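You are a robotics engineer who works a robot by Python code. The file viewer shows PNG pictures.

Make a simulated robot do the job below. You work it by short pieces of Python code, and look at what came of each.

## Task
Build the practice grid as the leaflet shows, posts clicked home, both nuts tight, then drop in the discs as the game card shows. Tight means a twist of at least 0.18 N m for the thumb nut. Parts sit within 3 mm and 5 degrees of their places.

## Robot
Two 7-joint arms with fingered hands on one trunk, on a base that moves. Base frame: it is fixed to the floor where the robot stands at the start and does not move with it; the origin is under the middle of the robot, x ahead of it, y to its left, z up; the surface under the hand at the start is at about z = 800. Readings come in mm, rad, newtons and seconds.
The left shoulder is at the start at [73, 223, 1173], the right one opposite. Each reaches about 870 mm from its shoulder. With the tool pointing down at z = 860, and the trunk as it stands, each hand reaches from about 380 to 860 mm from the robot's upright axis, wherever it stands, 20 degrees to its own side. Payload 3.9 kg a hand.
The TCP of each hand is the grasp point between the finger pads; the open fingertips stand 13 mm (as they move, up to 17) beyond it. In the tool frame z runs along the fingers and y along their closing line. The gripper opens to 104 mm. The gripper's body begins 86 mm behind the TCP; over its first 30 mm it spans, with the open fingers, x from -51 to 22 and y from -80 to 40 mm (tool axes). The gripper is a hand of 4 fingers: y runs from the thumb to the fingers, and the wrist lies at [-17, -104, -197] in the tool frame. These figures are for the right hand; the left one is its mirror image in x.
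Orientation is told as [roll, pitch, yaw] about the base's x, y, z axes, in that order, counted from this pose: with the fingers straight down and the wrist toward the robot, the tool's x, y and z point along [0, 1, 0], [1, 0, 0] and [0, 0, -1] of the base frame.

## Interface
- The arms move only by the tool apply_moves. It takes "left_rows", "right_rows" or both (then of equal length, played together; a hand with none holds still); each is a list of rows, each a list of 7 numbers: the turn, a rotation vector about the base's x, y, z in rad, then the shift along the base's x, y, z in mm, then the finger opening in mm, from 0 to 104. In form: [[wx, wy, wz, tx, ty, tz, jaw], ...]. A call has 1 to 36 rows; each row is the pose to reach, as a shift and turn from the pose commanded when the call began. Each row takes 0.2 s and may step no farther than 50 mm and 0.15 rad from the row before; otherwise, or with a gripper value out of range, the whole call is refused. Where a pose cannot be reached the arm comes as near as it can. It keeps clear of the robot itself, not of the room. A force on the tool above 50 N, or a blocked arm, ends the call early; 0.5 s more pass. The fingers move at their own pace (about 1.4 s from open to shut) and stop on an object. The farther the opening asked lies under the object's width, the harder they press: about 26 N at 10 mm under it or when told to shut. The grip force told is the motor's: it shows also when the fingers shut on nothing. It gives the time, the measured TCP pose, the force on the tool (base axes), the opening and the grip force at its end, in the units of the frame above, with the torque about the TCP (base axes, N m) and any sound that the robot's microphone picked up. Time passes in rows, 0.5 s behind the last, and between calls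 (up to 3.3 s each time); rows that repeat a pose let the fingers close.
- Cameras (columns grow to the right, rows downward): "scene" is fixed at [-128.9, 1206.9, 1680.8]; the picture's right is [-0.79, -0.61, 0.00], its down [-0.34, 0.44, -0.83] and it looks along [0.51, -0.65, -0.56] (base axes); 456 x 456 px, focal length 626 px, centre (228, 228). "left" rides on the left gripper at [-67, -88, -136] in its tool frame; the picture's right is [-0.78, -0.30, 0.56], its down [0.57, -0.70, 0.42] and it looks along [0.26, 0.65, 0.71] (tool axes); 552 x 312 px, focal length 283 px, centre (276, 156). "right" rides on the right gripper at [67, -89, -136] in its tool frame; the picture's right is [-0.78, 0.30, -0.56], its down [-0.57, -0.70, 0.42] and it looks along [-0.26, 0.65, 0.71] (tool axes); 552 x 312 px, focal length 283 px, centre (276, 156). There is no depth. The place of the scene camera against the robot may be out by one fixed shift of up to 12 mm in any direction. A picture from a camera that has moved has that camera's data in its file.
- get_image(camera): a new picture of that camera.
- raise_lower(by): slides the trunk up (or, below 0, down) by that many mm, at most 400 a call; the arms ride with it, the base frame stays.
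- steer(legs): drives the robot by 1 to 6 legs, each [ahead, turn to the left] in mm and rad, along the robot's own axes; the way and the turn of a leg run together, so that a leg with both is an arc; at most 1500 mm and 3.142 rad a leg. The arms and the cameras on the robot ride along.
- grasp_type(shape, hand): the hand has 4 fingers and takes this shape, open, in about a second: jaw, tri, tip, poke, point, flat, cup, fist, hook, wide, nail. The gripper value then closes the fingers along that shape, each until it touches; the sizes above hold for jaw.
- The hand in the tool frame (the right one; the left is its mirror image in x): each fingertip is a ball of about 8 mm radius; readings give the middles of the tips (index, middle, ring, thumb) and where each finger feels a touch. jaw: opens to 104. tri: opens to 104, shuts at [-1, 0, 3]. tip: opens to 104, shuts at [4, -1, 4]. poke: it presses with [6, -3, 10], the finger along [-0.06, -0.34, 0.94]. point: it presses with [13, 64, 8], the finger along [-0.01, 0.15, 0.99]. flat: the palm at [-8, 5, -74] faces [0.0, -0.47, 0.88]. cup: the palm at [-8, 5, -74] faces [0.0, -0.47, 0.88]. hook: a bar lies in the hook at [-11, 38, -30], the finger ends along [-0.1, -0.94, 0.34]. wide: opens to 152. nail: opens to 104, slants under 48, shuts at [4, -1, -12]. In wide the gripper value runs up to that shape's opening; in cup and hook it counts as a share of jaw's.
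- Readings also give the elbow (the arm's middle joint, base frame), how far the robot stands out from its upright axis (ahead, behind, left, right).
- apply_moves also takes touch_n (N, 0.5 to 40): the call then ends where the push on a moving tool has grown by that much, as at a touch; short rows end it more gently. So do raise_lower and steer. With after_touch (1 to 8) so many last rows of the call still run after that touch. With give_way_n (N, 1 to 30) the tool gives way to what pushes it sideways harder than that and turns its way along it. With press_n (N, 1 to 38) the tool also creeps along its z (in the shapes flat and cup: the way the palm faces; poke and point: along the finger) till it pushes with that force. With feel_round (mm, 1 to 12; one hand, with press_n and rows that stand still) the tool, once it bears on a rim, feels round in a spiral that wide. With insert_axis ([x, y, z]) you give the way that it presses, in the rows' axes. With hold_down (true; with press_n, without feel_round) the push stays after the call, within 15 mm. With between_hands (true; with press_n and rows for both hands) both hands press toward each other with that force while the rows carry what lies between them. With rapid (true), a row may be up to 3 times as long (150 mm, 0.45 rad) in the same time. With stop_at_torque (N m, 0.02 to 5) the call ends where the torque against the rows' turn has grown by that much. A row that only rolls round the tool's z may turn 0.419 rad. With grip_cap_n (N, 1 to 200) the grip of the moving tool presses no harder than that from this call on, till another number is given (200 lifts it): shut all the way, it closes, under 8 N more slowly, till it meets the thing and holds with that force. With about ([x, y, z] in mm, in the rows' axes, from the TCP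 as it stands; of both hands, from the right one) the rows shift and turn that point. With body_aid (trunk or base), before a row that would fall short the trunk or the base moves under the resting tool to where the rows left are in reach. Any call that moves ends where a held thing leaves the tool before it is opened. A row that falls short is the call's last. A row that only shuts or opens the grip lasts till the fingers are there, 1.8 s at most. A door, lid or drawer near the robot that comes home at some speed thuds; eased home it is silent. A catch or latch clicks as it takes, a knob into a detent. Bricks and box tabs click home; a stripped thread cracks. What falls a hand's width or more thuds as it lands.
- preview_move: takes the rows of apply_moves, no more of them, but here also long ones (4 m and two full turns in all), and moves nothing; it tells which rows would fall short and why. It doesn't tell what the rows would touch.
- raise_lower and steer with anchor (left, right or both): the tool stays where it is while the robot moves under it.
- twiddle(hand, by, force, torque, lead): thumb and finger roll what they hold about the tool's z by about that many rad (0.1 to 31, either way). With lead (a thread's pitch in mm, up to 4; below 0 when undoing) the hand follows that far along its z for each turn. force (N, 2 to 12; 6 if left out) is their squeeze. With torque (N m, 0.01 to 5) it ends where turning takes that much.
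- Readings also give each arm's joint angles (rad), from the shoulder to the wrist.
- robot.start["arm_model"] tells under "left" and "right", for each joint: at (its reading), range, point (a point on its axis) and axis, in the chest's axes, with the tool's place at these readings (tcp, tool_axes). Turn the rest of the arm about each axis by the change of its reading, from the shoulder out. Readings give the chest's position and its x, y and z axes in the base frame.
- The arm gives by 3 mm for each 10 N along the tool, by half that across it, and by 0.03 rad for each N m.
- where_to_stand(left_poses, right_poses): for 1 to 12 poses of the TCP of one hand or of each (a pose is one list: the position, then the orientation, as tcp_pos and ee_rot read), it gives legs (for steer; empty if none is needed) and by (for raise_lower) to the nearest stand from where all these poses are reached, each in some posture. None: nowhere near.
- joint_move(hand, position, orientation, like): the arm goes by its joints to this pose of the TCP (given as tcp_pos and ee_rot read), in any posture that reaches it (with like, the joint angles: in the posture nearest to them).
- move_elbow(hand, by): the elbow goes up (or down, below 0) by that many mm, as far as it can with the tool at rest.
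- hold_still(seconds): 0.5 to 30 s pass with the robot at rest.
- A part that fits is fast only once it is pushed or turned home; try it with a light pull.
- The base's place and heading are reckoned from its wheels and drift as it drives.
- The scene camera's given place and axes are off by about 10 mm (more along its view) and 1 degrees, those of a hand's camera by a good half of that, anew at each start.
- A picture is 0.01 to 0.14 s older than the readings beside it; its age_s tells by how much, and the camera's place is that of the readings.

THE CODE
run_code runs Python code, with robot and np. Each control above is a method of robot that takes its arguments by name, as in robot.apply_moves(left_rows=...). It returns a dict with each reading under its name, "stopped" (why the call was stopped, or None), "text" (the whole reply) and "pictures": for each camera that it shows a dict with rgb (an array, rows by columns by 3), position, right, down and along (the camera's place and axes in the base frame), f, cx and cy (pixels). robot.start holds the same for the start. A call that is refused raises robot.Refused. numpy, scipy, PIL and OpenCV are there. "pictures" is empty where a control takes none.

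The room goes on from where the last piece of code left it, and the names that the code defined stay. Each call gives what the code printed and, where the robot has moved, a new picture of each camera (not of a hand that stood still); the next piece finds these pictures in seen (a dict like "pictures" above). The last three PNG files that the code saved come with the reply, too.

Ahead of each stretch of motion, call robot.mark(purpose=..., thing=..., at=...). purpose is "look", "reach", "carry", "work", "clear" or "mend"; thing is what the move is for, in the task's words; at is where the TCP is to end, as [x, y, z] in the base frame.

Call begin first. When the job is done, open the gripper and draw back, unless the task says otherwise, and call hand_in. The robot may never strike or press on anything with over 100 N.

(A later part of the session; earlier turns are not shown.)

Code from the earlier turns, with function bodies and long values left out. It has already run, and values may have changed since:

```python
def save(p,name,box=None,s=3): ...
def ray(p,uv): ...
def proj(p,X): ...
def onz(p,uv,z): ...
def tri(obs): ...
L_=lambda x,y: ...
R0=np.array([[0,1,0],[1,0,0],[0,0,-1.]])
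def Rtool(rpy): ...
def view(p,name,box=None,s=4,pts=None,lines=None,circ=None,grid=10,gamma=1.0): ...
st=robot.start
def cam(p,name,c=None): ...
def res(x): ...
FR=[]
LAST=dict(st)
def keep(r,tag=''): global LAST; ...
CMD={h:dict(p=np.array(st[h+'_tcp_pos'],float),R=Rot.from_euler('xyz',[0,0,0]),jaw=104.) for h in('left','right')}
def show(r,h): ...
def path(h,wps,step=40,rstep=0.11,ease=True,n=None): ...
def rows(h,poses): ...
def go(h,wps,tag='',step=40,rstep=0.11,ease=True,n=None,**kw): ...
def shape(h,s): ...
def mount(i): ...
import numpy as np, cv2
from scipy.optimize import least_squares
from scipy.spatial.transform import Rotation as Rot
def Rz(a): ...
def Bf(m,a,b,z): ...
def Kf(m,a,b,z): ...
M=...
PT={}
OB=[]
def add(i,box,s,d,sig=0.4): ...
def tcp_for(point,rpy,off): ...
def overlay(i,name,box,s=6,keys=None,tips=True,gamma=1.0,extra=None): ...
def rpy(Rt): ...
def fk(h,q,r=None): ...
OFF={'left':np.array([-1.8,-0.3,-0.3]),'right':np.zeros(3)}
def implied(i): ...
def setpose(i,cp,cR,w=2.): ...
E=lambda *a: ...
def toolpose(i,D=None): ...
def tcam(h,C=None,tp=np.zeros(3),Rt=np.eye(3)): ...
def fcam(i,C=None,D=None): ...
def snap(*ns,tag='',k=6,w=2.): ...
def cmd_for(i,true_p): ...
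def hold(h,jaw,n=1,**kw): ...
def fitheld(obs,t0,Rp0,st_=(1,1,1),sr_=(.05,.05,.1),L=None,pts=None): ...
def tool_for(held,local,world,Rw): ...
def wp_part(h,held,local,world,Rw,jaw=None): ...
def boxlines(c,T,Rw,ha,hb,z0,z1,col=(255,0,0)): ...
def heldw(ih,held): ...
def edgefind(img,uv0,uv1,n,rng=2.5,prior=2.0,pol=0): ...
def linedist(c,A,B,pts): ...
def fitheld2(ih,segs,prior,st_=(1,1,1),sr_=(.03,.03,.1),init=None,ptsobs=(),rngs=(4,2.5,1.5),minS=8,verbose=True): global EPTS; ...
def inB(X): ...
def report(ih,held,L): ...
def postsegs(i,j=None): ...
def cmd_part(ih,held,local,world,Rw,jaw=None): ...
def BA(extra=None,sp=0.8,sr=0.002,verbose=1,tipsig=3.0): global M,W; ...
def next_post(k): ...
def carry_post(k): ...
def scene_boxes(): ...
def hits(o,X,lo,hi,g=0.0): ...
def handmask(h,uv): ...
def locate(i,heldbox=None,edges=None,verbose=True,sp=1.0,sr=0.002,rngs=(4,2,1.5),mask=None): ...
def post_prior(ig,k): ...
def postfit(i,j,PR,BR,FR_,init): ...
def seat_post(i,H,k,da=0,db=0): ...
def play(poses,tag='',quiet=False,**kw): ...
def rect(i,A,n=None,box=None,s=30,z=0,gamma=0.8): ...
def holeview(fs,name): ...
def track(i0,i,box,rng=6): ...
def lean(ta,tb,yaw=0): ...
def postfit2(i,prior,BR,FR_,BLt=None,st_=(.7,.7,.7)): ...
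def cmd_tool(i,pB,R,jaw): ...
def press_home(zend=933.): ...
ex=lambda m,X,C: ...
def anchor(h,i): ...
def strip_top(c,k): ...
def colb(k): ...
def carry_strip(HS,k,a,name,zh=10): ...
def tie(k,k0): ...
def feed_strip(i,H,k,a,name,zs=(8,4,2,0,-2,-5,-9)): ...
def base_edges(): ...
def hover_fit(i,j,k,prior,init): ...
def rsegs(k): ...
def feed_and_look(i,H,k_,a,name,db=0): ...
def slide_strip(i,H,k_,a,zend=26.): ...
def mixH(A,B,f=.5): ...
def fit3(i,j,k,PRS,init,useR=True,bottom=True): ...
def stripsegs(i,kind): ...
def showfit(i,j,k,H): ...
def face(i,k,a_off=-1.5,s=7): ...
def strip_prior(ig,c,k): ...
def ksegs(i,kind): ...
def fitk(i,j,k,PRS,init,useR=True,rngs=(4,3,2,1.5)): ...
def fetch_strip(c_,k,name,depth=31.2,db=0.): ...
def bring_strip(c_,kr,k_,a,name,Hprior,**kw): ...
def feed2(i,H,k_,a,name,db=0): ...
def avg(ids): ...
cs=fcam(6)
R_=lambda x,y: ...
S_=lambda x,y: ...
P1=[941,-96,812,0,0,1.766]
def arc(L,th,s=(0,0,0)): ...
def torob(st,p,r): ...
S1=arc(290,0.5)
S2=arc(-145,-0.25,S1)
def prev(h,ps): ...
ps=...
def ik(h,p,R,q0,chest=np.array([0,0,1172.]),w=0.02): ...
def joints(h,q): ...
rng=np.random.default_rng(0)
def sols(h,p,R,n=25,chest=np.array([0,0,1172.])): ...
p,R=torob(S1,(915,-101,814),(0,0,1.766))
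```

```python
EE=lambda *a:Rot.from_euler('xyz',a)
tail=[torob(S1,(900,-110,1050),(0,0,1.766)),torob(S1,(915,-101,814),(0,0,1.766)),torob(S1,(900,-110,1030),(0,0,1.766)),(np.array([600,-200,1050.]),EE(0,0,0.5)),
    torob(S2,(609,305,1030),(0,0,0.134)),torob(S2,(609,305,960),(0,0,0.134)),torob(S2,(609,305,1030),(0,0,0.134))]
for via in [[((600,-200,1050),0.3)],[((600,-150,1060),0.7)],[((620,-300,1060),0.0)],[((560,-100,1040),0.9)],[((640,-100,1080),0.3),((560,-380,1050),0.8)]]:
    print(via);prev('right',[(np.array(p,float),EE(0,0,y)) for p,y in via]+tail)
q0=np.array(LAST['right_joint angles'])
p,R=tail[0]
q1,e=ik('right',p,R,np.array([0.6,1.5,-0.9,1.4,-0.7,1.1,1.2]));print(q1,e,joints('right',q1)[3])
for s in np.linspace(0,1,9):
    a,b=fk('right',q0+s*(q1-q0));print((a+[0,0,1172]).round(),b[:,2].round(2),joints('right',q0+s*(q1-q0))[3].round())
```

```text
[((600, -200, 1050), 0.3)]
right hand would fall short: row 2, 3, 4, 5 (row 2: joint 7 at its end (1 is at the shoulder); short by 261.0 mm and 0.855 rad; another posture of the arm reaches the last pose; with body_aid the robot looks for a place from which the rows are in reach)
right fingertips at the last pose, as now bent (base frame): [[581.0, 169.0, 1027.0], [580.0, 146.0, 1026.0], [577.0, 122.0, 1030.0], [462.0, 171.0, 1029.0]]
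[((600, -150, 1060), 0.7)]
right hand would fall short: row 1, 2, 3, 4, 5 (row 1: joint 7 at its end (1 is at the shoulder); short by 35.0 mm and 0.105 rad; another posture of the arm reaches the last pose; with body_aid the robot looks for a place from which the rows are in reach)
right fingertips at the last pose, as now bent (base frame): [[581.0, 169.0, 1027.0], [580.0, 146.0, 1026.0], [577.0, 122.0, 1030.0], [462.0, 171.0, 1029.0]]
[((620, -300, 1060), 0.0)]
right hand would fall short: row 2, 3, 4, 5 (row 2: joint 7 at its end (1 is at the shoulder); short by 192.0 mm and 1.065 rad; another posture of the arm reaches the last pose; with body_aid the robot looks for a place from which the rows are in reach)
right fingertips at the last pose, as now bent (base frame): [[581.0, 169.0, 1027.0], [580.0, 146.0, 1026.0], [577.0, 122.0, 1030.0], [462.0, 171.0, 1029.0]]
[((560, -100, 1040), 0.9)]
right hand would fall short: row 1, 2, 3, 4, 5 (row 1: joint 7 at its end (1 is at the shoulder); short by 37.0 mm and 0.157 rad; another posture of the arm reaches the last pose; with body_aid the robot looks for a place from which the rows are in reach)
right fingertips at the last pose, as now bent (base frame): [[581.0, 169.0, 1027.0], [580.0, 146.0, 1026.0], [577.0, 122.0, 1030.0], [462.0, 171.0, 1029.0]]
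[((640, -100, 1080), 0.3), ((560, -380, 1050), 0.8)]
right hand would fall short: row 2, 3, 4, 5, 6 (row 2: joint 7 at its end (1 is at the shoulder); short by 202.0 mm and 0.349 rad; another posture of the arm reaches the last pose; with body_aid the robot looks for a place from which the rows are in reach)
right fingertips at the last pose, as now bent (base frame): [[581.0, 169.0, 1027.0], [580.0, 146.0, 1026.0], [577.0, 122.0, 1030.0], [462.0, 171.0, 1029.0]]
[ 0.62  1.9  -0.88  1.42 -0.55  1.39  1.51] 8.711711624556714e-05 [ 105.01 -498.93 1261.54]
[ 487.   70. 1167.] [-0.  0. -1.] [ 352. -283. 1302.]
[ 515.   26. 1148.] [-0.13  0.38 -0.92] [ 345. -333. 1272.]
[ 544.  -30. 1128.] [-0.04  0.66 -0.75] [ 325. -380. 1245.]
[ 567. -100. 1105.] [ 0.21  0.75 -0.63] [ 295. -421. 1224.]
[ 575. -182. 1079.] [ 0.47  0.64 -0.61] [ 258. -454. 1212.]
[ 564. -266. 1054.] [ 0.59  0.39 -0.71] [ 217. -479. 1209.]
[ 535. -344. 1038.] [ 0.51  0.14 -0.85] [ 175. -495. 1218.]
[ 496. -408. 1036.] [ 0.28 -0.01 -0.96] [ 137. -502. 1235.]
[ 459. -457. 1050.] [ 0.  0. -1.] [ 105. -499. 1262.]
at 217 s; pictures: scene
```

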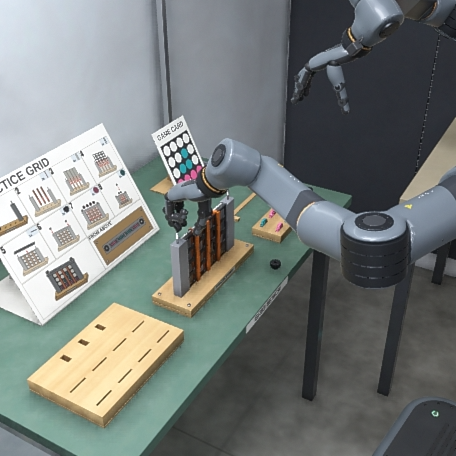

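```python
def cont(h,q,ps,n=8,chest=np.array([0,0,1172.])):
    p0,Rt=fk(h,q);p0=p0+chest;Ra=Rot.from_matrix(Rt@R0.T)
    for p,R in ps:
        worst=0
        for f in np.linspace(0,1,n+1)[1:]:
            q,e=ik(h,p0+f*(p-p0),Rot.from_rotvec(f*(R*Ra.inv()).as_rotvec())*Ra,q,chest,w=0.01);worst=max(worst,e)
        p0,Ra=p,R;print(p.round(),q,round(worst,3),joints(h,q)[3].round())
    return q
p,R=tail[0]
for like in ([0.3,1.5,-0.4,1.45,2.0,-1.4,-1.3],[0.7,1.6,-0.9,1.45,2.3,-1.3,-1.4]):
    q1,e=ik('right',p,R,np.array(like));print(q1,e,joints('right',q1)[3])
    for s in np.linspace(0,1,9):
        a,b=fk('right',q0+s*(q1-q0));print((a+[0,0,1172]).round(),b[:,2].round(2),joints('right',q0+s*(q1-q0))[3].round())
    cont('right',q1,tail[1:]+[torob(S2,(626,-145,900),(0,0,0.134)),torob(S2,(626,-145,812),(0,0,0.134)),torob(S2,(623,226,1000),(0,0,0.134)),torob(S2,(565,90,830),(0,0,0.134)),torob(S2,(600,393,1000),(0,0,0.134)),torob(S2,(585,-60,830),(0,0,0.134))])
```

```text
[ 0.34  1.93 -0.33  1.62  2.54 -1.37 -1.3 ] 0.00046412415530954523 [ 100.83 -494.6  1273.82]
[ 487.   70. 1167.] [-0.  0. -1.] [ 352. -283. 1302.]
[ 436.  111. 1211.] [-0.45  0.54 -0.71] [ 345. -337. 1264.]
[ 462.   91. 1344.] [-0.49  0.87  0.  ] [ 323. -387. 1232.]
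[ 575.  -33. 1456.] [-0.06  0.75  0.66] [ 288. -430. 1208.]
[ 699. -232. 1454.] [0.52 0.25 0.81] [ 245. -464. 1197.]
[ 749. -423. 1336.] [ 0.87 -0.29  0.41] [ 200. -488. 1199.]
[ 700. -528. 1179.] [ 0.81 -0.53 -0.27] [ 158. -500. 1214.]
[ 586. -527. 1068.] [ 0.45 -0.38 -0.81] [ 123. -502. 1240.]
[ 459. -457. 1050.] [-0. -0. -1.] [ 101. -495. 1274.]
[ 476. -456.  814.] [ 0.31  1.47 -0.56  1.5   2.17 -1.13 -1.44] 0.0 [ 139. -505. 1140.]
[ 459. -457. 1030.] [ 0.33  1.92 -0.37  1.64  2.53 -1.33 -1.32] 0.0 [ 102. -496. 1269.]
[ 600. -200. 1050.] [ 0.93  1.3  -0.7   2.02  1.34 -1.16  0.42] 0.0 [ 239. -468. 1167.]
[ 522.  163. 1030.] [ 1.44  0.24 -1.16  1.68  0.79 -1.81  1.68] 0.0 [ 376. -182. 1151.]
[522. 163. 960.] [ 1.35  0.23 -1.28  1.67  0.7  -1.71  1.73] 0.0 [ 371. -188. 1121.]
[ 522.  163. 1030.] [ 1.44  0.24 -1.16  1.68  0.79 -1.81  1.68] 0.0 [ 376. -182. 1151.]
[ 427. -277.  900.] [-0.22  0.51 -0.13  2.51  0.2  -1.58  0.52] 0.0 [  32. -361.  919.]
[ 427. -277.  812.] [-0.35  0.47 -0.22  2.35  0.07 -1.29  0.52] 0.0 [  -9. -347.  920.]
[ 516.   83. 1000.] [ 0.69 -0.19 -0.69  1.75 -0.23 -1.98  0.91] 0.0 [ 258. -129.  964.]
[426. -35. 830.] [ 0.06  0.25 -0.9   2.15 -0.36 -1.65  0.98] 0.0 [ 106. -272.  888.]
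[ 535.  250. 1000.] [ 1.17 -0.4  -0.76  1.07  0.03 -1.78  1.26] 0.0 [ 288.  -44. 1066.]
[ 408. -185.  830.] [-0.19  0.7  -0.6   2.44 -0.07 -1.43  0.95] 0.0 [  38. -397.  941.]
[ 0.8   1.94 -0.8   1.65  2.54 -1.36 -1.3 ] 0.00013588830043550826 [ 100.92 -494.62 1276.09]
[ 487.   70. 1167.] [-0.  0. -1.] [ 352. -283. 1302.]
[ 434.  113. 1204.] [-0.43  0.5  -0.75] [ 343. -333. 1278.]
[ 449.  111. 1330.] [-0.51  0.85 -0.1 ] [ 323. -379. 1256.]
[ 556.   17. 1449.] [-0.12  0.82  0.57] [ 294. -419. 1240.]
[ 690. -163. 1465.] [0.49 0.38 0.79] [ 258. -452. 1231.]
[ 760. -357. 1360.] [ 0.88 -0.18  0.44] [ 218. -476. 1229.]
[ 719. -484. 1198.] [ 0.84 -0.49 -0.23] [ 176. -492. 1237.]
[ 598. -508. 1075.] [ 0.46 -0.39 -0.8 ] [ 136. -498. 1253.]
[ 459. -457. 1050.] [-0.  0. -1.] [ 101. -495. 1276.]
[ 476. -456.  814.] [ 0.61  1.57 -0.98  1.49  2.37 -1.04 -1.54] 0.0 [ 158. -503. 1178.]
[ 459. -457. 1030.] [ 0.77  1.93 -0.82  1.66  2.53 -1.32 -1.33] 0.0 [ 103. -496. 1273.]
[ 600. -200. 1050.] [ 1.1   1.4  -0.92  2.03  1.41 -1.04  0.45] 0.0 [ 233. -471. 1205.]
[ 522.  163. 1030.] [ 1.54  0.3  -1.25  1.7   0.91 -1.73  1.75] 0.0 [ 380. -189. 1183.]
[522. 163. 960.] [ 1.45  0.27 -1.37  1.69  0.81 -1.64  1.81] 0.0 [ 377. -191. 1152.]
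[ 522.  163. 1030.] [ 1.54  0.3  -1.25  1.7   0.91 -1.73  1.75] 0.0 [ 380. -189. 1183.]
[ 427. -277.  900.] [-0.22  0.51 -0.13  2.51  0.2  -1.58  0.52] 0.0 [  32. -361.  919.]
[ 427. -277.  812.] [-0.35  0.47 -0.22  2.35  0.07 -1.29  0.52] 0.0 [  -9. -347.  920.]
[ 516.   83. 1000.] [ 0.69 -0.19 -0.69  1.75 -0.23 -1.98  0.91] 0.0 [ 258. -129.  964.]
[426. -35. 830.] [ 0.06  0.25 -0.9   2.15 -0.36 -1.65  0.98] 0.0 [ 106. -272.  888.]
[ 535.  250. 1000.] [ 1.17 -0.4  -0.76  1.07  0.03 -1.78  1.26] 0.0 [ 288.  -44. 1066.]
[ 408. -185.  830.] [-0.19  0.7  -0.6   2.44 -0.07 -1.43  0.95] 0.0 [  38. -397.  941.]
at 217 s; pictures: none, as the robot has not moved
```

```python
p,R=tail[0]
q1,e=ik('right',p,R,np.array([0.9,1.7,-1.3,1.4,-0.5,1.2,1.3]));print(q1,e,joints('right',q1)[3])
q2=cont('right',q1,[tail[1],torob(S1,(880,-120,950),(0,0,1.766))])
for like in ([1.44,0.24,-1.16,1.68,0.79,-1.81,1.68],[1.2,0.2,-1.,1.68,0.3,-1.81,1.5]):
  p,R=torob(S2,(609,305,1030),(0,0,0.134))
  q3,e=ik('right',p,R,np.array(like));print(q3,e)
  for s in np.linspace(0,1,9):
    a,b=fk('right',q2+s*(q3-q2));print((a+[0,0,1172]).round(),b[:,2].round(2),b[:,0].round(2),joints('right',q2+s*(q3-q2))[3].round())
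```

```text
[ 0.97  1.91 -1.23  1.44 -0.55  1.38  1.5 ] 7.738383119067536e-05 [ 105.37 -498.08 1265.42]
[ 476. -456.  814.] [ 0.72  1.56 -1.4   1.25 -0.46  1.04  1.18] 0.0 [ 164. -501. 1175.]
[ 437. -456.  950.] [ 0.79  1.92 -1.32  1.55 -0.47  1.16  1.31] 0.0 [ 100. -500. 1258.]
[ 1.44  0.24 -1.16  1.68  0.79 -1.81  1.68] 5.009799636858706e-07
[ 437. -456.  950.] [-0.  0. -1.] [-0.95  0.3   0.  ] [ 100. -500. 1258.]
[ 562. -368.  959.] [ 0.26  0.12 -0.96] [-0.87  0.47 -0.18] [ 148. -502. 1222.]
[ 658. -280.  991.] [ 0.43  0.22 -0.87] [-0.72  0.67 -0.19] [ 199. -489. 1190.]
[ 722. -195. 1025.] [ 0.52  0.28 -0.81] [-0.56  0.83 -0.07] [ 249. -461. 1167.]
[ 752. -112. 1047.] [ 0.52  0.32 -0.79] [-0.39  0.91  0.11] [ 295. -421. 1150.]
[ 746.  -28. 1052.] [ 0.46  0.32 -0.83] [-0.22  0.94  0.25] [ 334. -371. 1142.]
[ 703.   54. 1044.] [ 0.32  0.29 -0.9 ] [-0.05  0.96  0.29] [ 361. -312. 1140.]
[ 624.  121. 1034.] [ 0.16  0.19 -0.97] [0.07 0.98 0.2 ] [ 376. -248. 1144.]
[ 522.  163. 1030.] [-0.  0. -1.] [0.12 0.99 0.  ] [ 376. -182. 1151.]
[ 1.22  0.06 -0.97  1.62  0.46 -1.95  1.46] 7.188110356555523e-05
[ 437. -456.  950.] [-0.  0. -1.] [-0.95  0.3   0.  ] [ 100. -500. 1258.]
[ 564. -368.  947.] [ 0.28  0.09 -0.96] [-0.87  0.44 -0.21] [ 152. -502. 1216.]
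[ 662. -275.  970.] [ 0.47  0.16 -0.87] [-0.73  0.62 -0.28] [ 204. -487. 1176.]
[ 727. -189. 1001.] [ 0.58  0.2  -0.79] [-0.56  0.8  -0.21] [ 254. -456. 1142.]
[ 756. -108. 1023.] [ 0.6   0.21 -0.77] [-0.38  0.92 -0.05] [ 297. -411. 1116.]
[ 750.  -29. 1030.] [ 0.54  0.2  -0.82] [-0.21  0.97  0.1 ] [ 331. -355. 1096.]
[ 707.   48. 1027.] [ 0.41  0.18 -0.9 ] [-0.05  0.98  0.18] [ 352. -290. 1084.]
[ 628.  116. 1024.] [ 0.21  0.13 -0.97] [0.07 0.99 0.14] [ 360. -222. 1080.]
[ 522.  163. 1030.] [ 0.  0. -1.] [0.12 0.99 0.  ] [ 352. -154. 1081.]
at 217 s; pictures: none, as the robot has not moved
```

```python
robot.mark(purpose='clear',thing='window strip',at=[561,505,1010])
r=go('left',[((598,393,1008),None,30),((561,505,1012),(0,0,-0.15),45)])
robot.mark(purpose='reach',thing='top bar',at=[459,-457,1020])
shape('right','tri')
def jmove(h,p,rp,like=None):
    kw={} if like is None else dict(like=[float(x) for x in like])
    r=robot.joint_move(hand=h,position=[float(x) for x in p],orientation=[float(x) for x in rp],**kw);keep(r)
    CMD[h]=dict(p=np.array(p,float),R=EE(*rp),jaw=CMD[h]['jaw']);show(r,h);print(r[h+'_joint angles']);return r
try:
    r=jmove('right',(459,-457,1020),(0,0,1.266),[0.33,1.75,-0.42,1.6,2.35,-1.28,-1.33])
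except robot.Refused as e: print('refused',e)
```

```text
{'t': 218.7, 'stopped': None, 'left_tcp_pos': [559.3, 505.5, 1011.0], 'left_ee_rot': [-0.004, -0.001, -0.152], 'left_force': [-0.2, 0.1, 0.9], 'left_torque': [-0.01, -0.02, -0.02], 'left_opening': 43.6, 'left_gripper_force': 0.0, 'left_fingertips': [[-9.0, 30.5, 3.1], [11.2, 29.9, 4.1], [29.8, -7.0, -54.1], [0.1, -31.2, 2.9]], 'left_elbow': [110.9, 505.0, 1243.5]}
left joints allow a turn about the tool's z of: [1.571, -3.142]
cmd [ 561.  505. 1012.]
{'t': 219.6, 'stopped': None, 'right_tcp_pos': [488.5, 70.0, 1166.9], 'right_ee_rot': [0.001, 0.001, 0.001], 'right_force': [0.1, -0.7, -0.4], 'right_torque': [0.03, -0.01, 0.01], 'right_opening': 104.1, 'right_gripper_force': 0.0, 'right_fingertips': [[12.6, 59.0, 3.5], [-11.6, 59.5, 4.5], [-30.4, -8.3, -48.2], [-0.5, -59.7, 1.4]], 'right_elbow': [351.4, -284.0, 1299.7]}

{'t': 225.7, 'stopped': None, 'right_tcp_pos': [459.0, -456.8, 1021.2], 'right_ee_rot': [-0.002, -0.005, 1.268], 'right_force': [-1.0, 0.4, -0.1], 'right_torque': [0.0, 0.01, 0.01], 'right_opening': 104.0, 'right_gripper_force': 0.1, 'right_fingertips': [[12.6, 59.0, 3.5], [-11.6, 59.5, 4.5], [-29.7, -7.6, -53.9], [-0.5, -59.7, 1.4]], 'right_elbow': [102.3, -493.6, 1266.3]}

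[0.293, 1.909, -0.34, 1.637, 2.534, -1.316, -1.335]
at 226 s; pictures: scene, right, left
```

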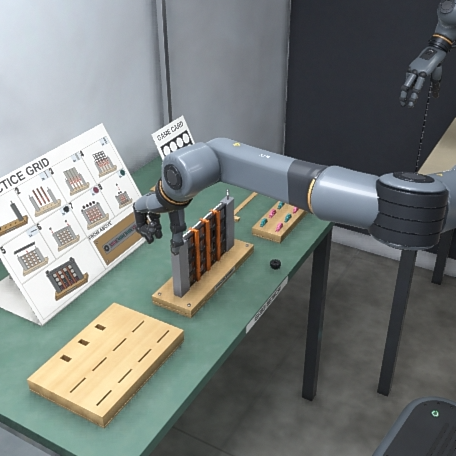

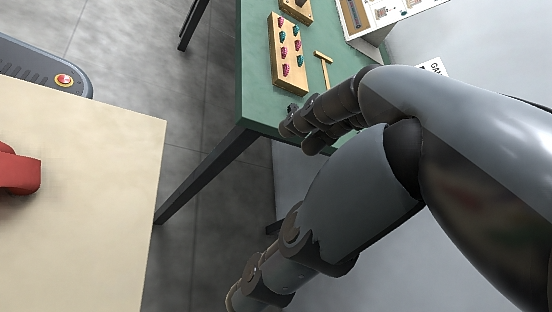

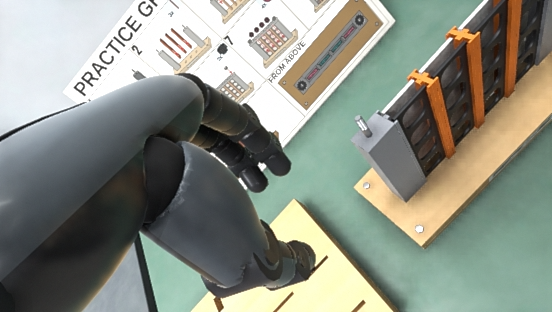

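```python
iR,iL,iS=snap('right','left','scene',tag='pre drive')
view(FR[iR]['p'],'a.png',(230,0,400,150),8)
view(FR[iR]['p'],'b.png',None,3,grid=20)
RSTART=avg([1,11,66,69,75,78,83,86,91,94,102,105,110,113,116,119,122,127,131,136,140,143])
view(RSTART,'c.png',(130,130,290,280),8)
print([ (o[1],o[2].round(1)) for o in OB if o[0]==1])
print(list(PT))
```

```text
frames {'right': 144, 'left': 145, 'scene': 146}
[('studR', array([129.2,  92.5])), ('baseFR', array([116.2, 183.8])), ('baseBR', array([146.2, 137.2])), ('h1', array([ 72., 130.])), ('h2', array([ 41.5, 115.2])), ('h3', array([ 8.8, 99.8])), ('nut', array([ 66.5, 219. ])), ('screwFR', array([113.5, 173.2])), ('screwBR', array([136.5, 138.2])), ('leafBR', array([163.8,  79.5])), ('drackBL', array([167. , 181.2])), ('lf2', array([69.2, 11.8])), ('lf3', array([155.8,  64.5])), ('lf6', array([166.8,  43.5])), ('lf4', array([83.2,  5. ])), ('lf5', array([153.5,  49. ])), ('eRtFo', array([130.8, 114.2])), ('eRtBo', array([138. , 103.8])), ('eRbFo', array([115.5, 155.8])), ('eRbFi', array([ 94.5, 146.5])), ('drackFL', array([143.2, 222.5])), ('drackBRt', array([265., 227.])), ('barnear', array([296.5, 170.2])), ('cardTL', array([279.5,  37. ])), ('cardTR', array([331. ,  76.8])), ('q1FL', array([68. , 81.5])), ('q1FR', array([76.8, 85. ])), ('q1BL', array([79.2, 71.2])), ('q1BR', array([87.2, 75.2])), ('q2FL', array([27.2, 59.8])), ('q2FR', array([37.5, 64. ])), ('q2BL', array([40.8, 50.2])), ('q2BR', array([49.5, 54.5]))]
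['baseBL', 'baseFL', 'baseBR', 'baseFR', 'screwBL', 'h1BL', 'h2BL', 'h3BL', 'p1tBL', 'p1bBL', 'p2tBL', 'p2bBL', 'p3tBL', 'p3bBL', 'w1tBL', 'w1bBL', 'k1tBL', 'k1bBL', 'w2tBL', 'w2bBL', 'k2tBL', 'k2bBL', 'w3tBL', 'w3bBL', 'k3tBL', 'k3bBL', 'w4tBL', 'w4bBL', 'k4tBL', 'k4bBL', 'screwFL', 'h1FL', 'h2FL', 'h3FL', 'p1tFL', 'p1bFL', 'p2tFL', 'p2bFL', 'p3tFL', 'p3bFL', 'w1tFL', 'w1bFL', 'k1tFL', 'k1bFL', 'w2tFL', 'w2bFL', 'k2tFL', 'k2bFL', 'w3tFL', 'w3bFL', 'k3tFL', 'k3bFL', 'w4tFL', 'w4bFL', 'k4tFL', 'k4bFL', 'screwBR', 'h1BR', 'h2BR', 'h3BR', 'p1tBR', 'p1bBR', 'p2tBR', 'p2bBR', 'p3tBR', 'p3bBR', 'w1tBR', 'w1bBR', 'k1tBR', 'k1bBR', 'w2tBR', 'w2bBR', 'k2tBR', 'k2bBR', 'w3tBR', 'w3bBR', 'k3tBR', 'k3bBR', 'w4tBR', 'w4bBR', 'k4tBR', 'k4bBR', 'screwFR', 'h1FR', 'h2FR', 'h3FR', 'p1tFR', 'p1bFR', 'p2tFR', 'p2bFR', 'p3tFR', 'p3bFR', 'w1tFR', 'w1bFR', 'k1tFR', 'k1bFR', 'w2tFR', 'w2bFR', 'k2tFR', 'k2bFR', 'w3tFR', 'w3bFR', 'k3tFR', 'k3bFR', 'w4tFR', 'w4bFR', 'k4tFR', 'k4bFR', 'h1', 'h2', 'h3', 'studL', 'studbL', 'eLtFi', 'eLtFo', 'eLtBi', 'eLtBo', 'eLbFi', 'eLbFo', 'eLbBi', 'eLbBo', 'studR', 'studbR', 'eRtFi', 'eRtFo', 'eRtBi', 'eRtBo', 'eRbFi', 'eRbFo', 'eRbBi', 'eRbBo', 'rackFR', 'rackBR', 'rackFL', 'rackBL', 'q1BL', 'q1FL', 'q1BR', 'q1FR', 'q2BL', 'q2FL', 'q2BR', 'q2FR', 'q3BL', 'q3FL', 'q3BR', 'q3FR']
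at 226 s; pictures: a.png, b.png, c.png
```

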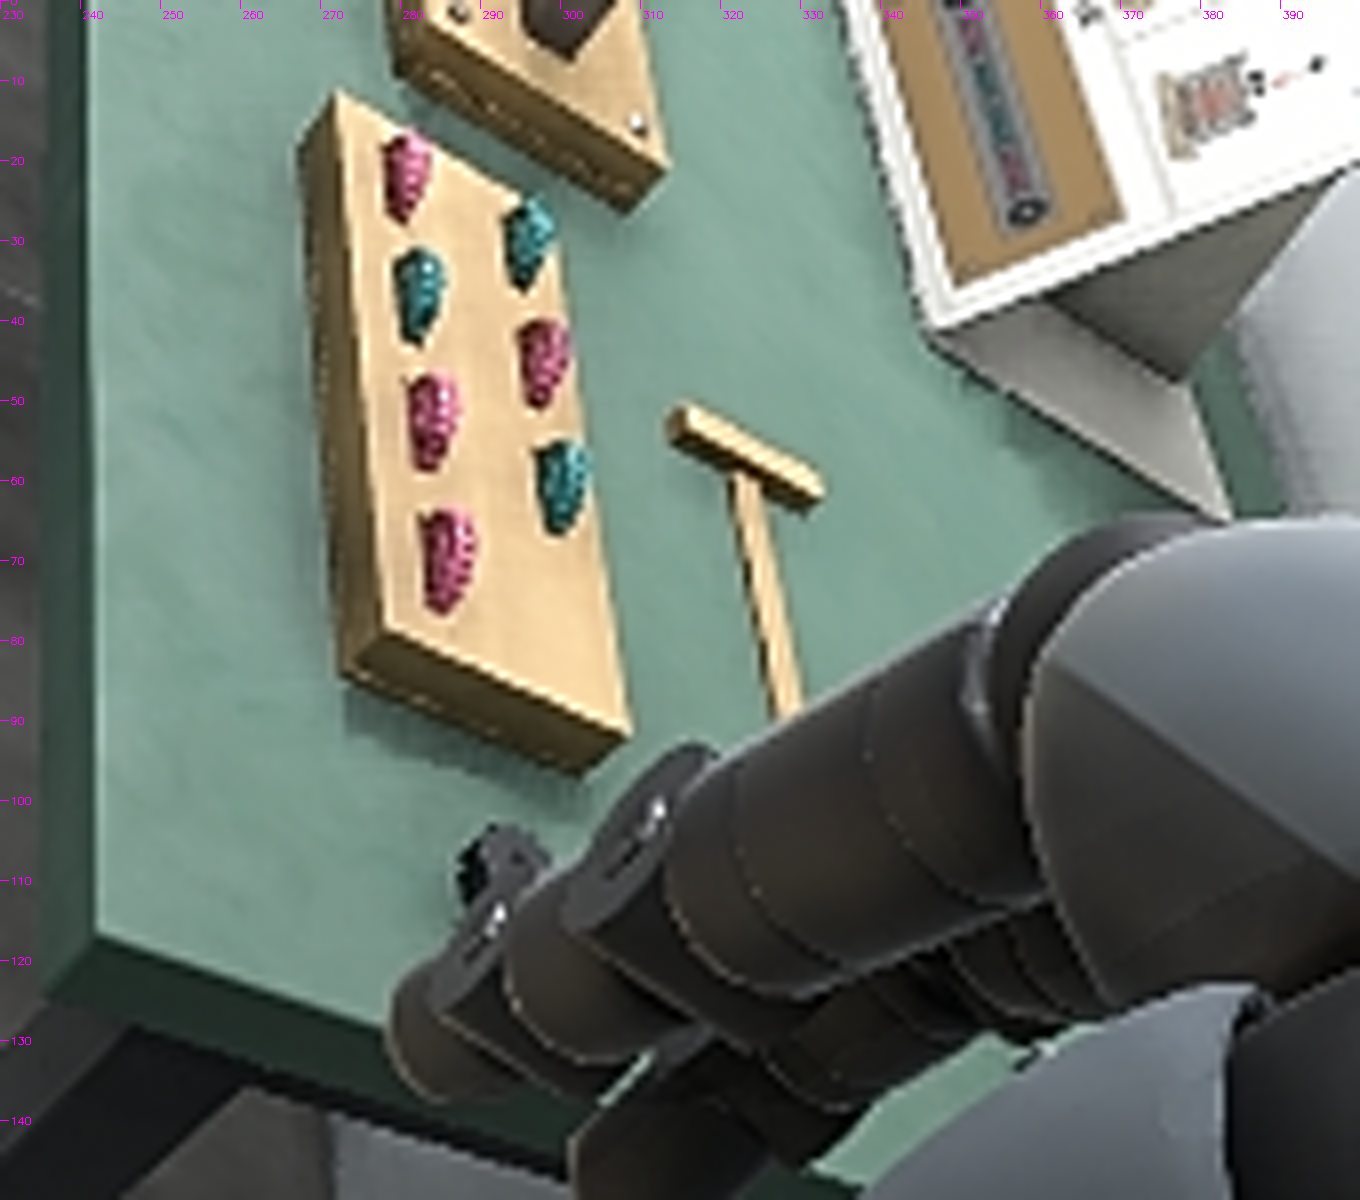

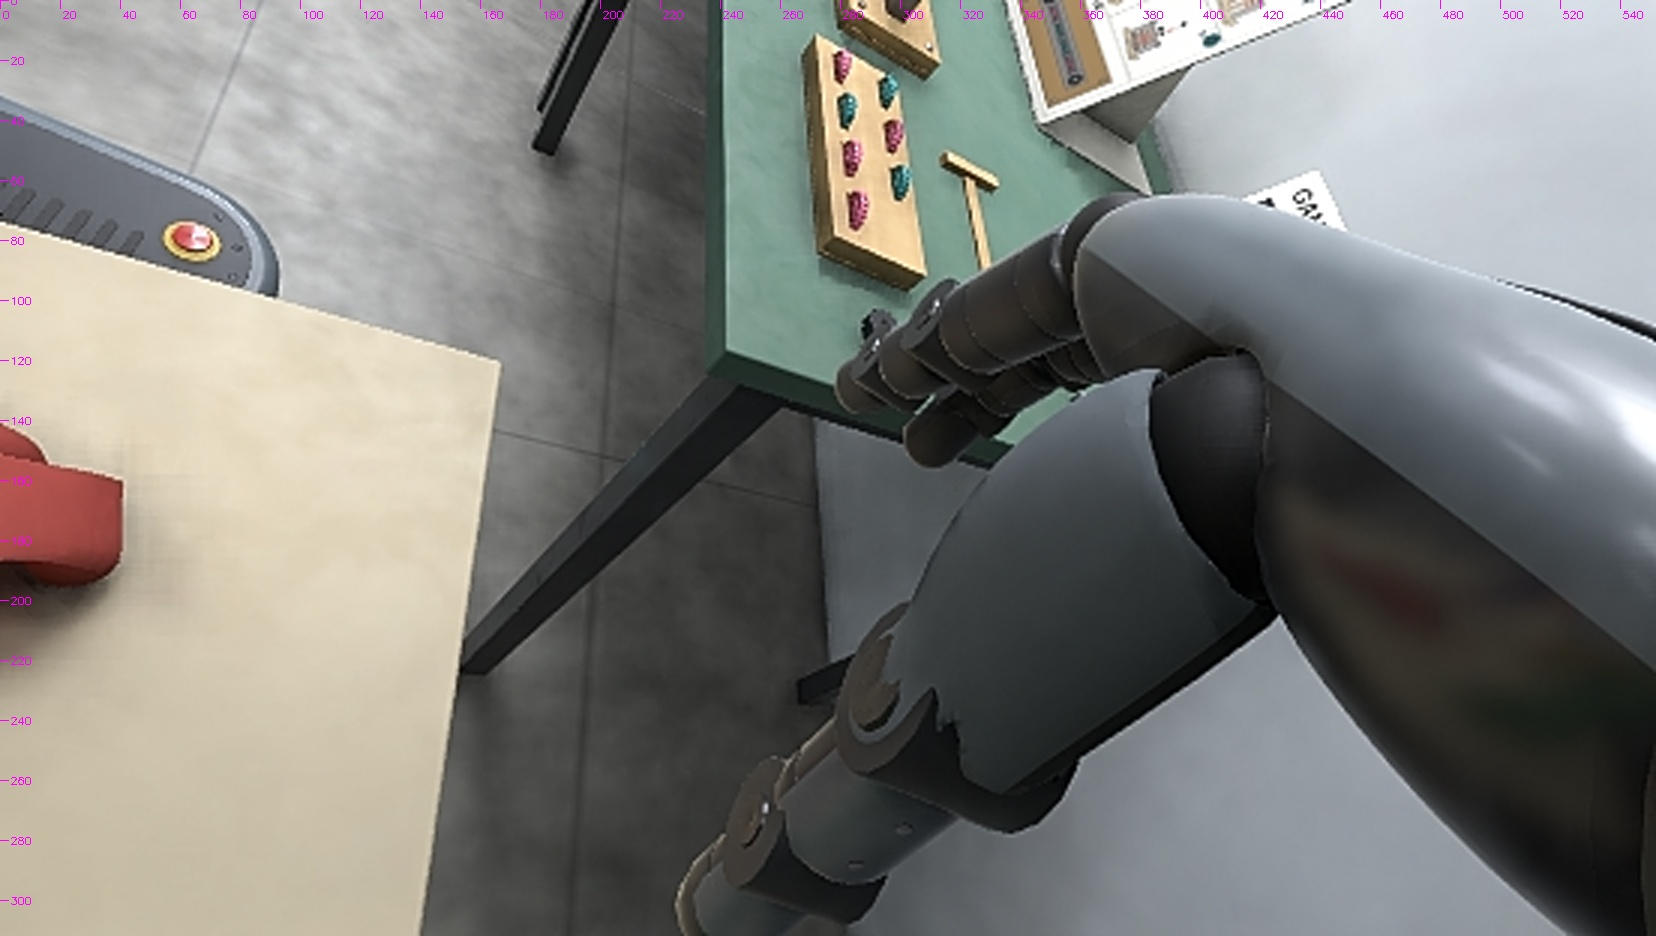

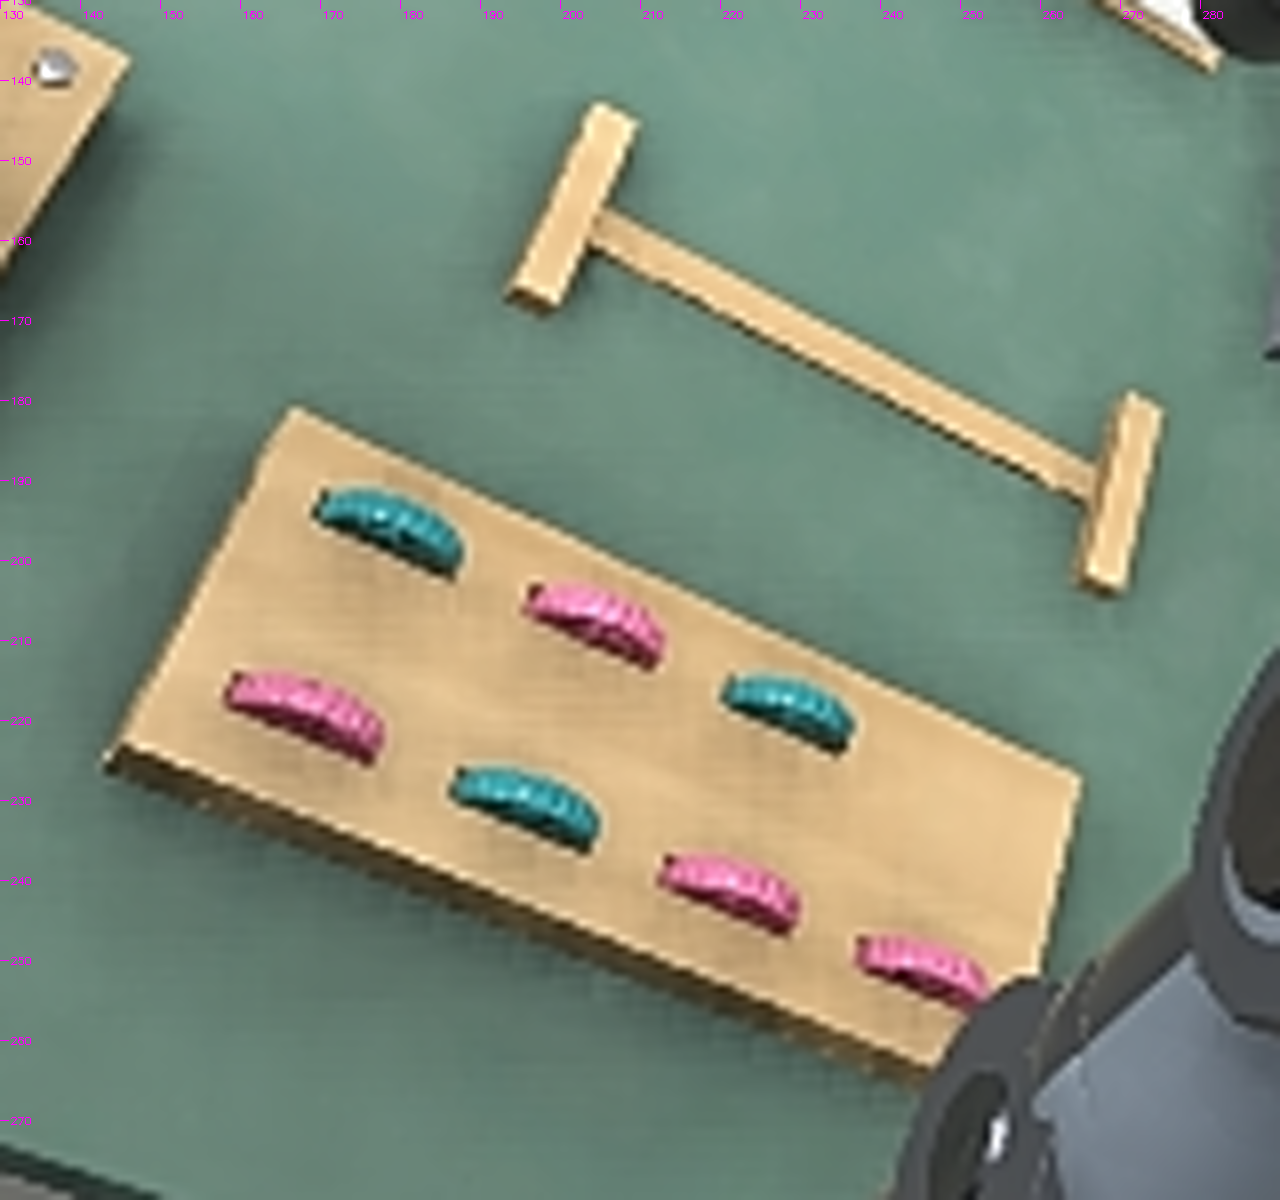

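```python
M.update(Dx=600.,Dy=15.,Dz=822.,Dpsi=0.12,Da=41.,Db=104.,Tz=802.)
def Df(m,a,b,z): return np.array([m['Dx'],m['Dy'],m['Dz']])+Rz(m['Dpsi'])@np.array([a,b,z])
for n1,sa in(('B',1),('F',-1)):
    for n2,sb in(('L',1),('R',-1)):
        PT['d'+n1+n2]=lambda m,sa=sa,sb=sb:Df(m,sa*m['Da'],sb*m['Db'],0)
        PT['db'+n1+n2]=lambda m,sa=sa,sb=sb:Df(m,sa*m['Da'],sb*m['Db'],m['Tz']-m['Dz'])
        PT['baseb'+n1+n2]=lambda m,sa=sa,sb=sb:Bf(m,sa*m['La'],sb*m['Lb'],m['Tz']-m['Bz'])
OB[:]=[o for o in OB if not o[1].startswith('drack')]
add(144,(230,0),8,dict(dFL=(336,90),dFR=(386,626),dBR=(632,731),dbFR=(342,672),dbBR=(581,778),dbFL=(297,150),baseBR=(669,167),basebBR=(627,214),screwBR=(638,126),screwFR=(459,12),eRbBo=(570,60),leafBR=(926,336),tabFR=(97,934)),0.4)
add(144,(230,0),8,dict(iLFL=(686,403),iLBR=(826,493),nut2=(520,858)),0.7)
add(144,(0,0),3,dict(cardTL=(1320,171)),0.6)
add(1,(130,130),8,dict(dFL=(118,742),dbFL=(103,770),dBL=(293,406),dBR=(1083,778),iLFL=(517,282),iLBR=(637,120),iRBR=(1164,407),iRBL=(1130,392),iRFR=(1126,583),cardb=(1214,73)),0.4)
add(6,(170,130),7,dict(dBR=(828,433),dFR=(1014,487),tabFR=(1274,460),nut2=(968,411),iRBR=(562,381),iRFR=(694,413),cardb=(276,334)),0.5)
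add(65,(170,130),7,dict(dBL=(574,686),dFL=(775,735),dbFL=(773,793),dbBL=(576,728)),0.5)
s=BA(extra=ex,sp=1.0,verbose=2)
```

```text
cost 145.631511422581 949
left [-0.59 -0.31 -0.03] [-4.28  2.52  2.21]
right [-0.02  0.41  0.17] [-1.42  8.56 -1.92]
scene [ 1.17 -0.21  0.48] [13.62  7.24 -0.43]
{'Bx': 609.1, 'By': 327.8, 'Bz': 822.2, 'Bpsi': 0.134, 'La': 50.1, 'Lb': 139.7, 'p': 43.5, 'ha': 10.6, 'hb': 5.3, 'e0': 82.2, 'e1': 114.6, 'ea': 9.9, 'H': 130.5, 'sb': 102.9, 'sH': 156.5, 'sa_': 37.8, 'sb_': 127.8, 'Kx': 507.3, 'Ky': 520.5, 'Kz': 829.8, 'Kpsi': 0.135, 'KA': 175.6, 'KB': 249.6, 'pa': 150.5, 'pb': 75.2, 'pp': 49.8, 'pH': 118.7, 'pw': 5.5, 'pd': 10.6, 'wa': 84.9, 'wb': 35.3, 'ww': 19.4, 'wH': 104.4, 'wt': 1.1, 'ka': 25.1, 'kb': 35.1, 'kH': 103.3, 'kp': 60.1, 'qa': 10.3, 'qb': 5.0, 'qz': -0.0, 'qa1': -0.1, 'qa2': -0.2, 'qa3': -0.3, 'qb1': 0.0, 'qb2': -0.1, 'qb3': 0.0, 'Dx': 600.8, 'Dy': 14.1, 'Dz': 822.0, 'Dpsi': 0.134, 'Da': 39.8, 'Db': 104.7, 'Tz': 801.4}
{'barnear': [840.8, -116.5, 811.7], 'cardTL': [972.9, 109.8, 978.3], 'cardTR': [988.7, -38.1, 979.8], 'cardb': [910.4, -53.4, 797.7], 'iLBR': [751.0, 94.8, 811.5], 'iLFL': [691.8, 97.4, 809.2], 'iRBR': [776.0, -74.7, 809.2], 'iRFR': [716.7, -81.9, 811.5], 'leafBL': [770.2, 666.5, 804.5], 'leafBR': [826.0, 249.4, 805.1], 'lf1': [834.2, 446.0, 867.3], 'lf2': [809.8, 442.7, 823.6], 'lf3': [832.1, 276.5, 823.8], 'lf4': [824.1, 428.6, 845.5], 'lf5': [842.7, 294.6, 844.9], 'lf6': [856.4, 279.7, 866.9], 'nut': [501.5, 203.7, 815.4], 'nut2': [623.5, -141.4, 815.8], 'tabFR': [520.6, -208.0, 798.3]}
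{18: [0.2, -0.4, 0.6, 0.2, 0.4, 1.1], 49: [0.1, 0.0, 0.1, 0.1, 0.1, -0.3], 59: [-0.2, 1.3, 1.6, -0.8, 0.4, -0.3], 61: [0.4, 1.0, -0.7, -0.3, -0.8, 0.2], 64: [-0.2, -0.0, -0.0, 0.2, -1.5, 1.2], 96: [-0.0, -0.3, 0.3, 0.7, -0.1, 0.2], 98: [0.1, 0.0, -0.4, -0.3, -0.4, -0.2], 144: [0.0, 0.2, -0.2, 0.1, -0.0, -0.0]}
outl [(2, 'studL', [-1.1, -0.0]), (3, 'p2tFL', [-1.7, 1.3]), (3, 'k1tBR', [1.4, -0.6]), (18, 'q1FL', [0.4, 1.0]), (61, 'studbL', [0.6, 1.2]), (65, 'dFL', [-0.0, 1.3])]
at 226 s; pictures: none, as the robot has not moved
```

```python
c=fcam(144)
print('leg',onz(c,(158,224),0),'beige corner',onz(c,(167,121),750),'base',[onz(c,uv,200).round() for uv in [(93,92),(75,64),(0,32)]])
prev('right',tail[1:])
robot.mark(purpose='reach',thing='top bar',at=[900,-110,1020])
def stand(r): 
    return np.array(r['robot x, y, heading'],float)
def drive(legs):
    s0=stand(LAST);r=robot.steer(legs=legs);keep(r);s1=stand(r);print(r['text'])
    for h in CMD:
        R=Rot.from_rotvec([0,0,s1[2]-s0[2]])
        CMD[h]['p']=R.apply(CMD[h]['p']-[s0[0],s0[1],0])+[s1[0],s1[1],0];CMD[h]['R']=R*CMD[h]['R'];OFF[h]=R.apply(OFF[h])
        print(h,CMD[h]['p'],CMD[h]['R'].as_euler('xyz'))
    return r
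r=drive([[290,0.5]])
```

```text
leg [ 578.99 -175.92    0.  ] beige corner [ 411.69 -240.69  750.  ] base [array([217., 156., 200.]), array([132., 239., 200.]), array([-74., 240., 200.])]
every row is in reach
right fingertips at the last pose, as now bent (base frame): [[582.0, 168.0, 1027.0], [580.0, 145.0, 1026.0], [511.0, 134.0, 1084.0], [462.0, 170.0, 1029.0]]
t: 228.3
left_tcp_pos: [537.1, 777.8, 1012.5]
left_ee_rot: [-0.002, -0.002, 0.336]
left_force: [-0.4, -0.9, 0.0]
left_torque: [0.01, 0.0, 0.02]
left_opening: 43.5
left_gripper_force: 0.1
left_shape: tri
left_fingertips: [[-9.0, 30.5, 3.1], [11.2, 29.9, 4.1], [29.8, -7.0, -54.1], [0.1, -31.2, 2.9]]
left_joint angles: [0.304, 1.833, -0.379, 1.742, 1.819, -0.805, 0.009]
left_elbow: [141.5, 565.5, 1245.0]
right_tcp_pos: [897.3, -121.1, 1020.0]
right_ee_rot: [-0.001, -0.002, 1.754]
right_force: [-0.9, -1.0, -0.4]
right_torque: [0.03, 0.01, 0.02]
right_opening: 104.0
right_gripper_force: 0.2
right_shape: tri
right_fingertips: [[12.6, 59.0, 3.5], [-11.6, 59.5, 4.5], [-29.7, -7.6, -53.9], [-0.5, -59.7, 1.4]]
right_joint angles: [0.293, 1.908, -0.34, 1.635, 2.532, -1.316, -1.335]
right_elbow: [603.7, -322.5, 1262.2]
trunk travel left (down, up): [-622.0, 318.0]
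robot x, y, heading: [279.0, 70.3, 0.485]
stands out: [627.0, 236.0, 579.0, 613.0]
chest position: [278.4, 69.7, 1169.2]
chest axes: [[0.8844, 0.4667, 0.0006], [-0.4667, 0.8844, 0.0002], [-0.0004, -0.0004, 1.0]]
left [ 538.59  777.82 1012.  ] [0.   0.   0.33]
right [ 896.84 -120.79 1020.  ] [0.   0.   1.75]
at 228 s; pictures: scene, right, left
```

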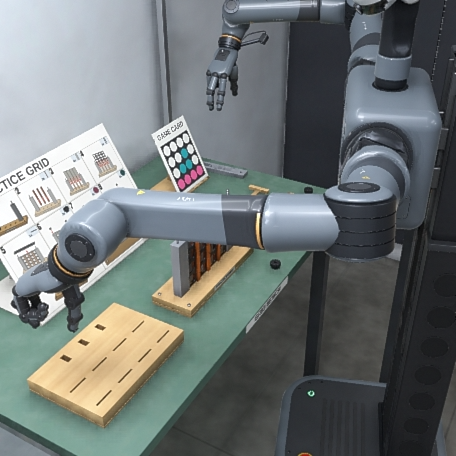

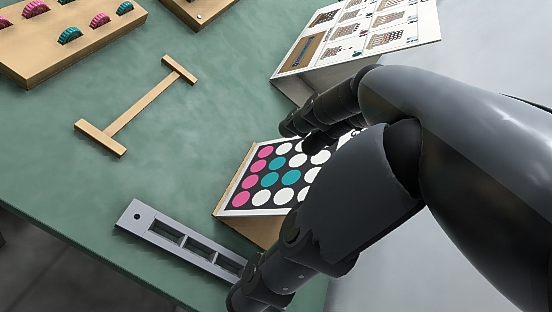

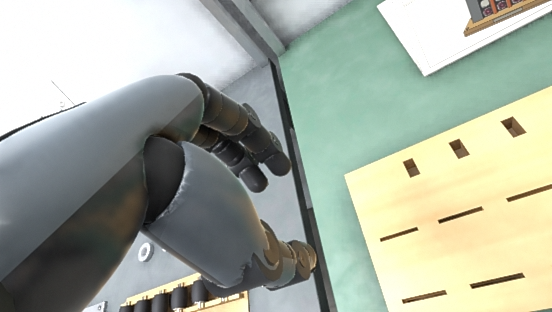

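```python
iR,iS=snap('right','scene',tag='over bar')
view(FR[iR]['p'],'a.png',(100,170,290,312),8)
view(FR[iR]['p'],'b.png',(0,0,240,170),6)
view(FR[iS]['p'],'c.png',(140,0,330,220),6)
```

```text
frames {'right': 147, 'scene': 148}
at 228 s; pictures: a.png, b.png, c.png
```

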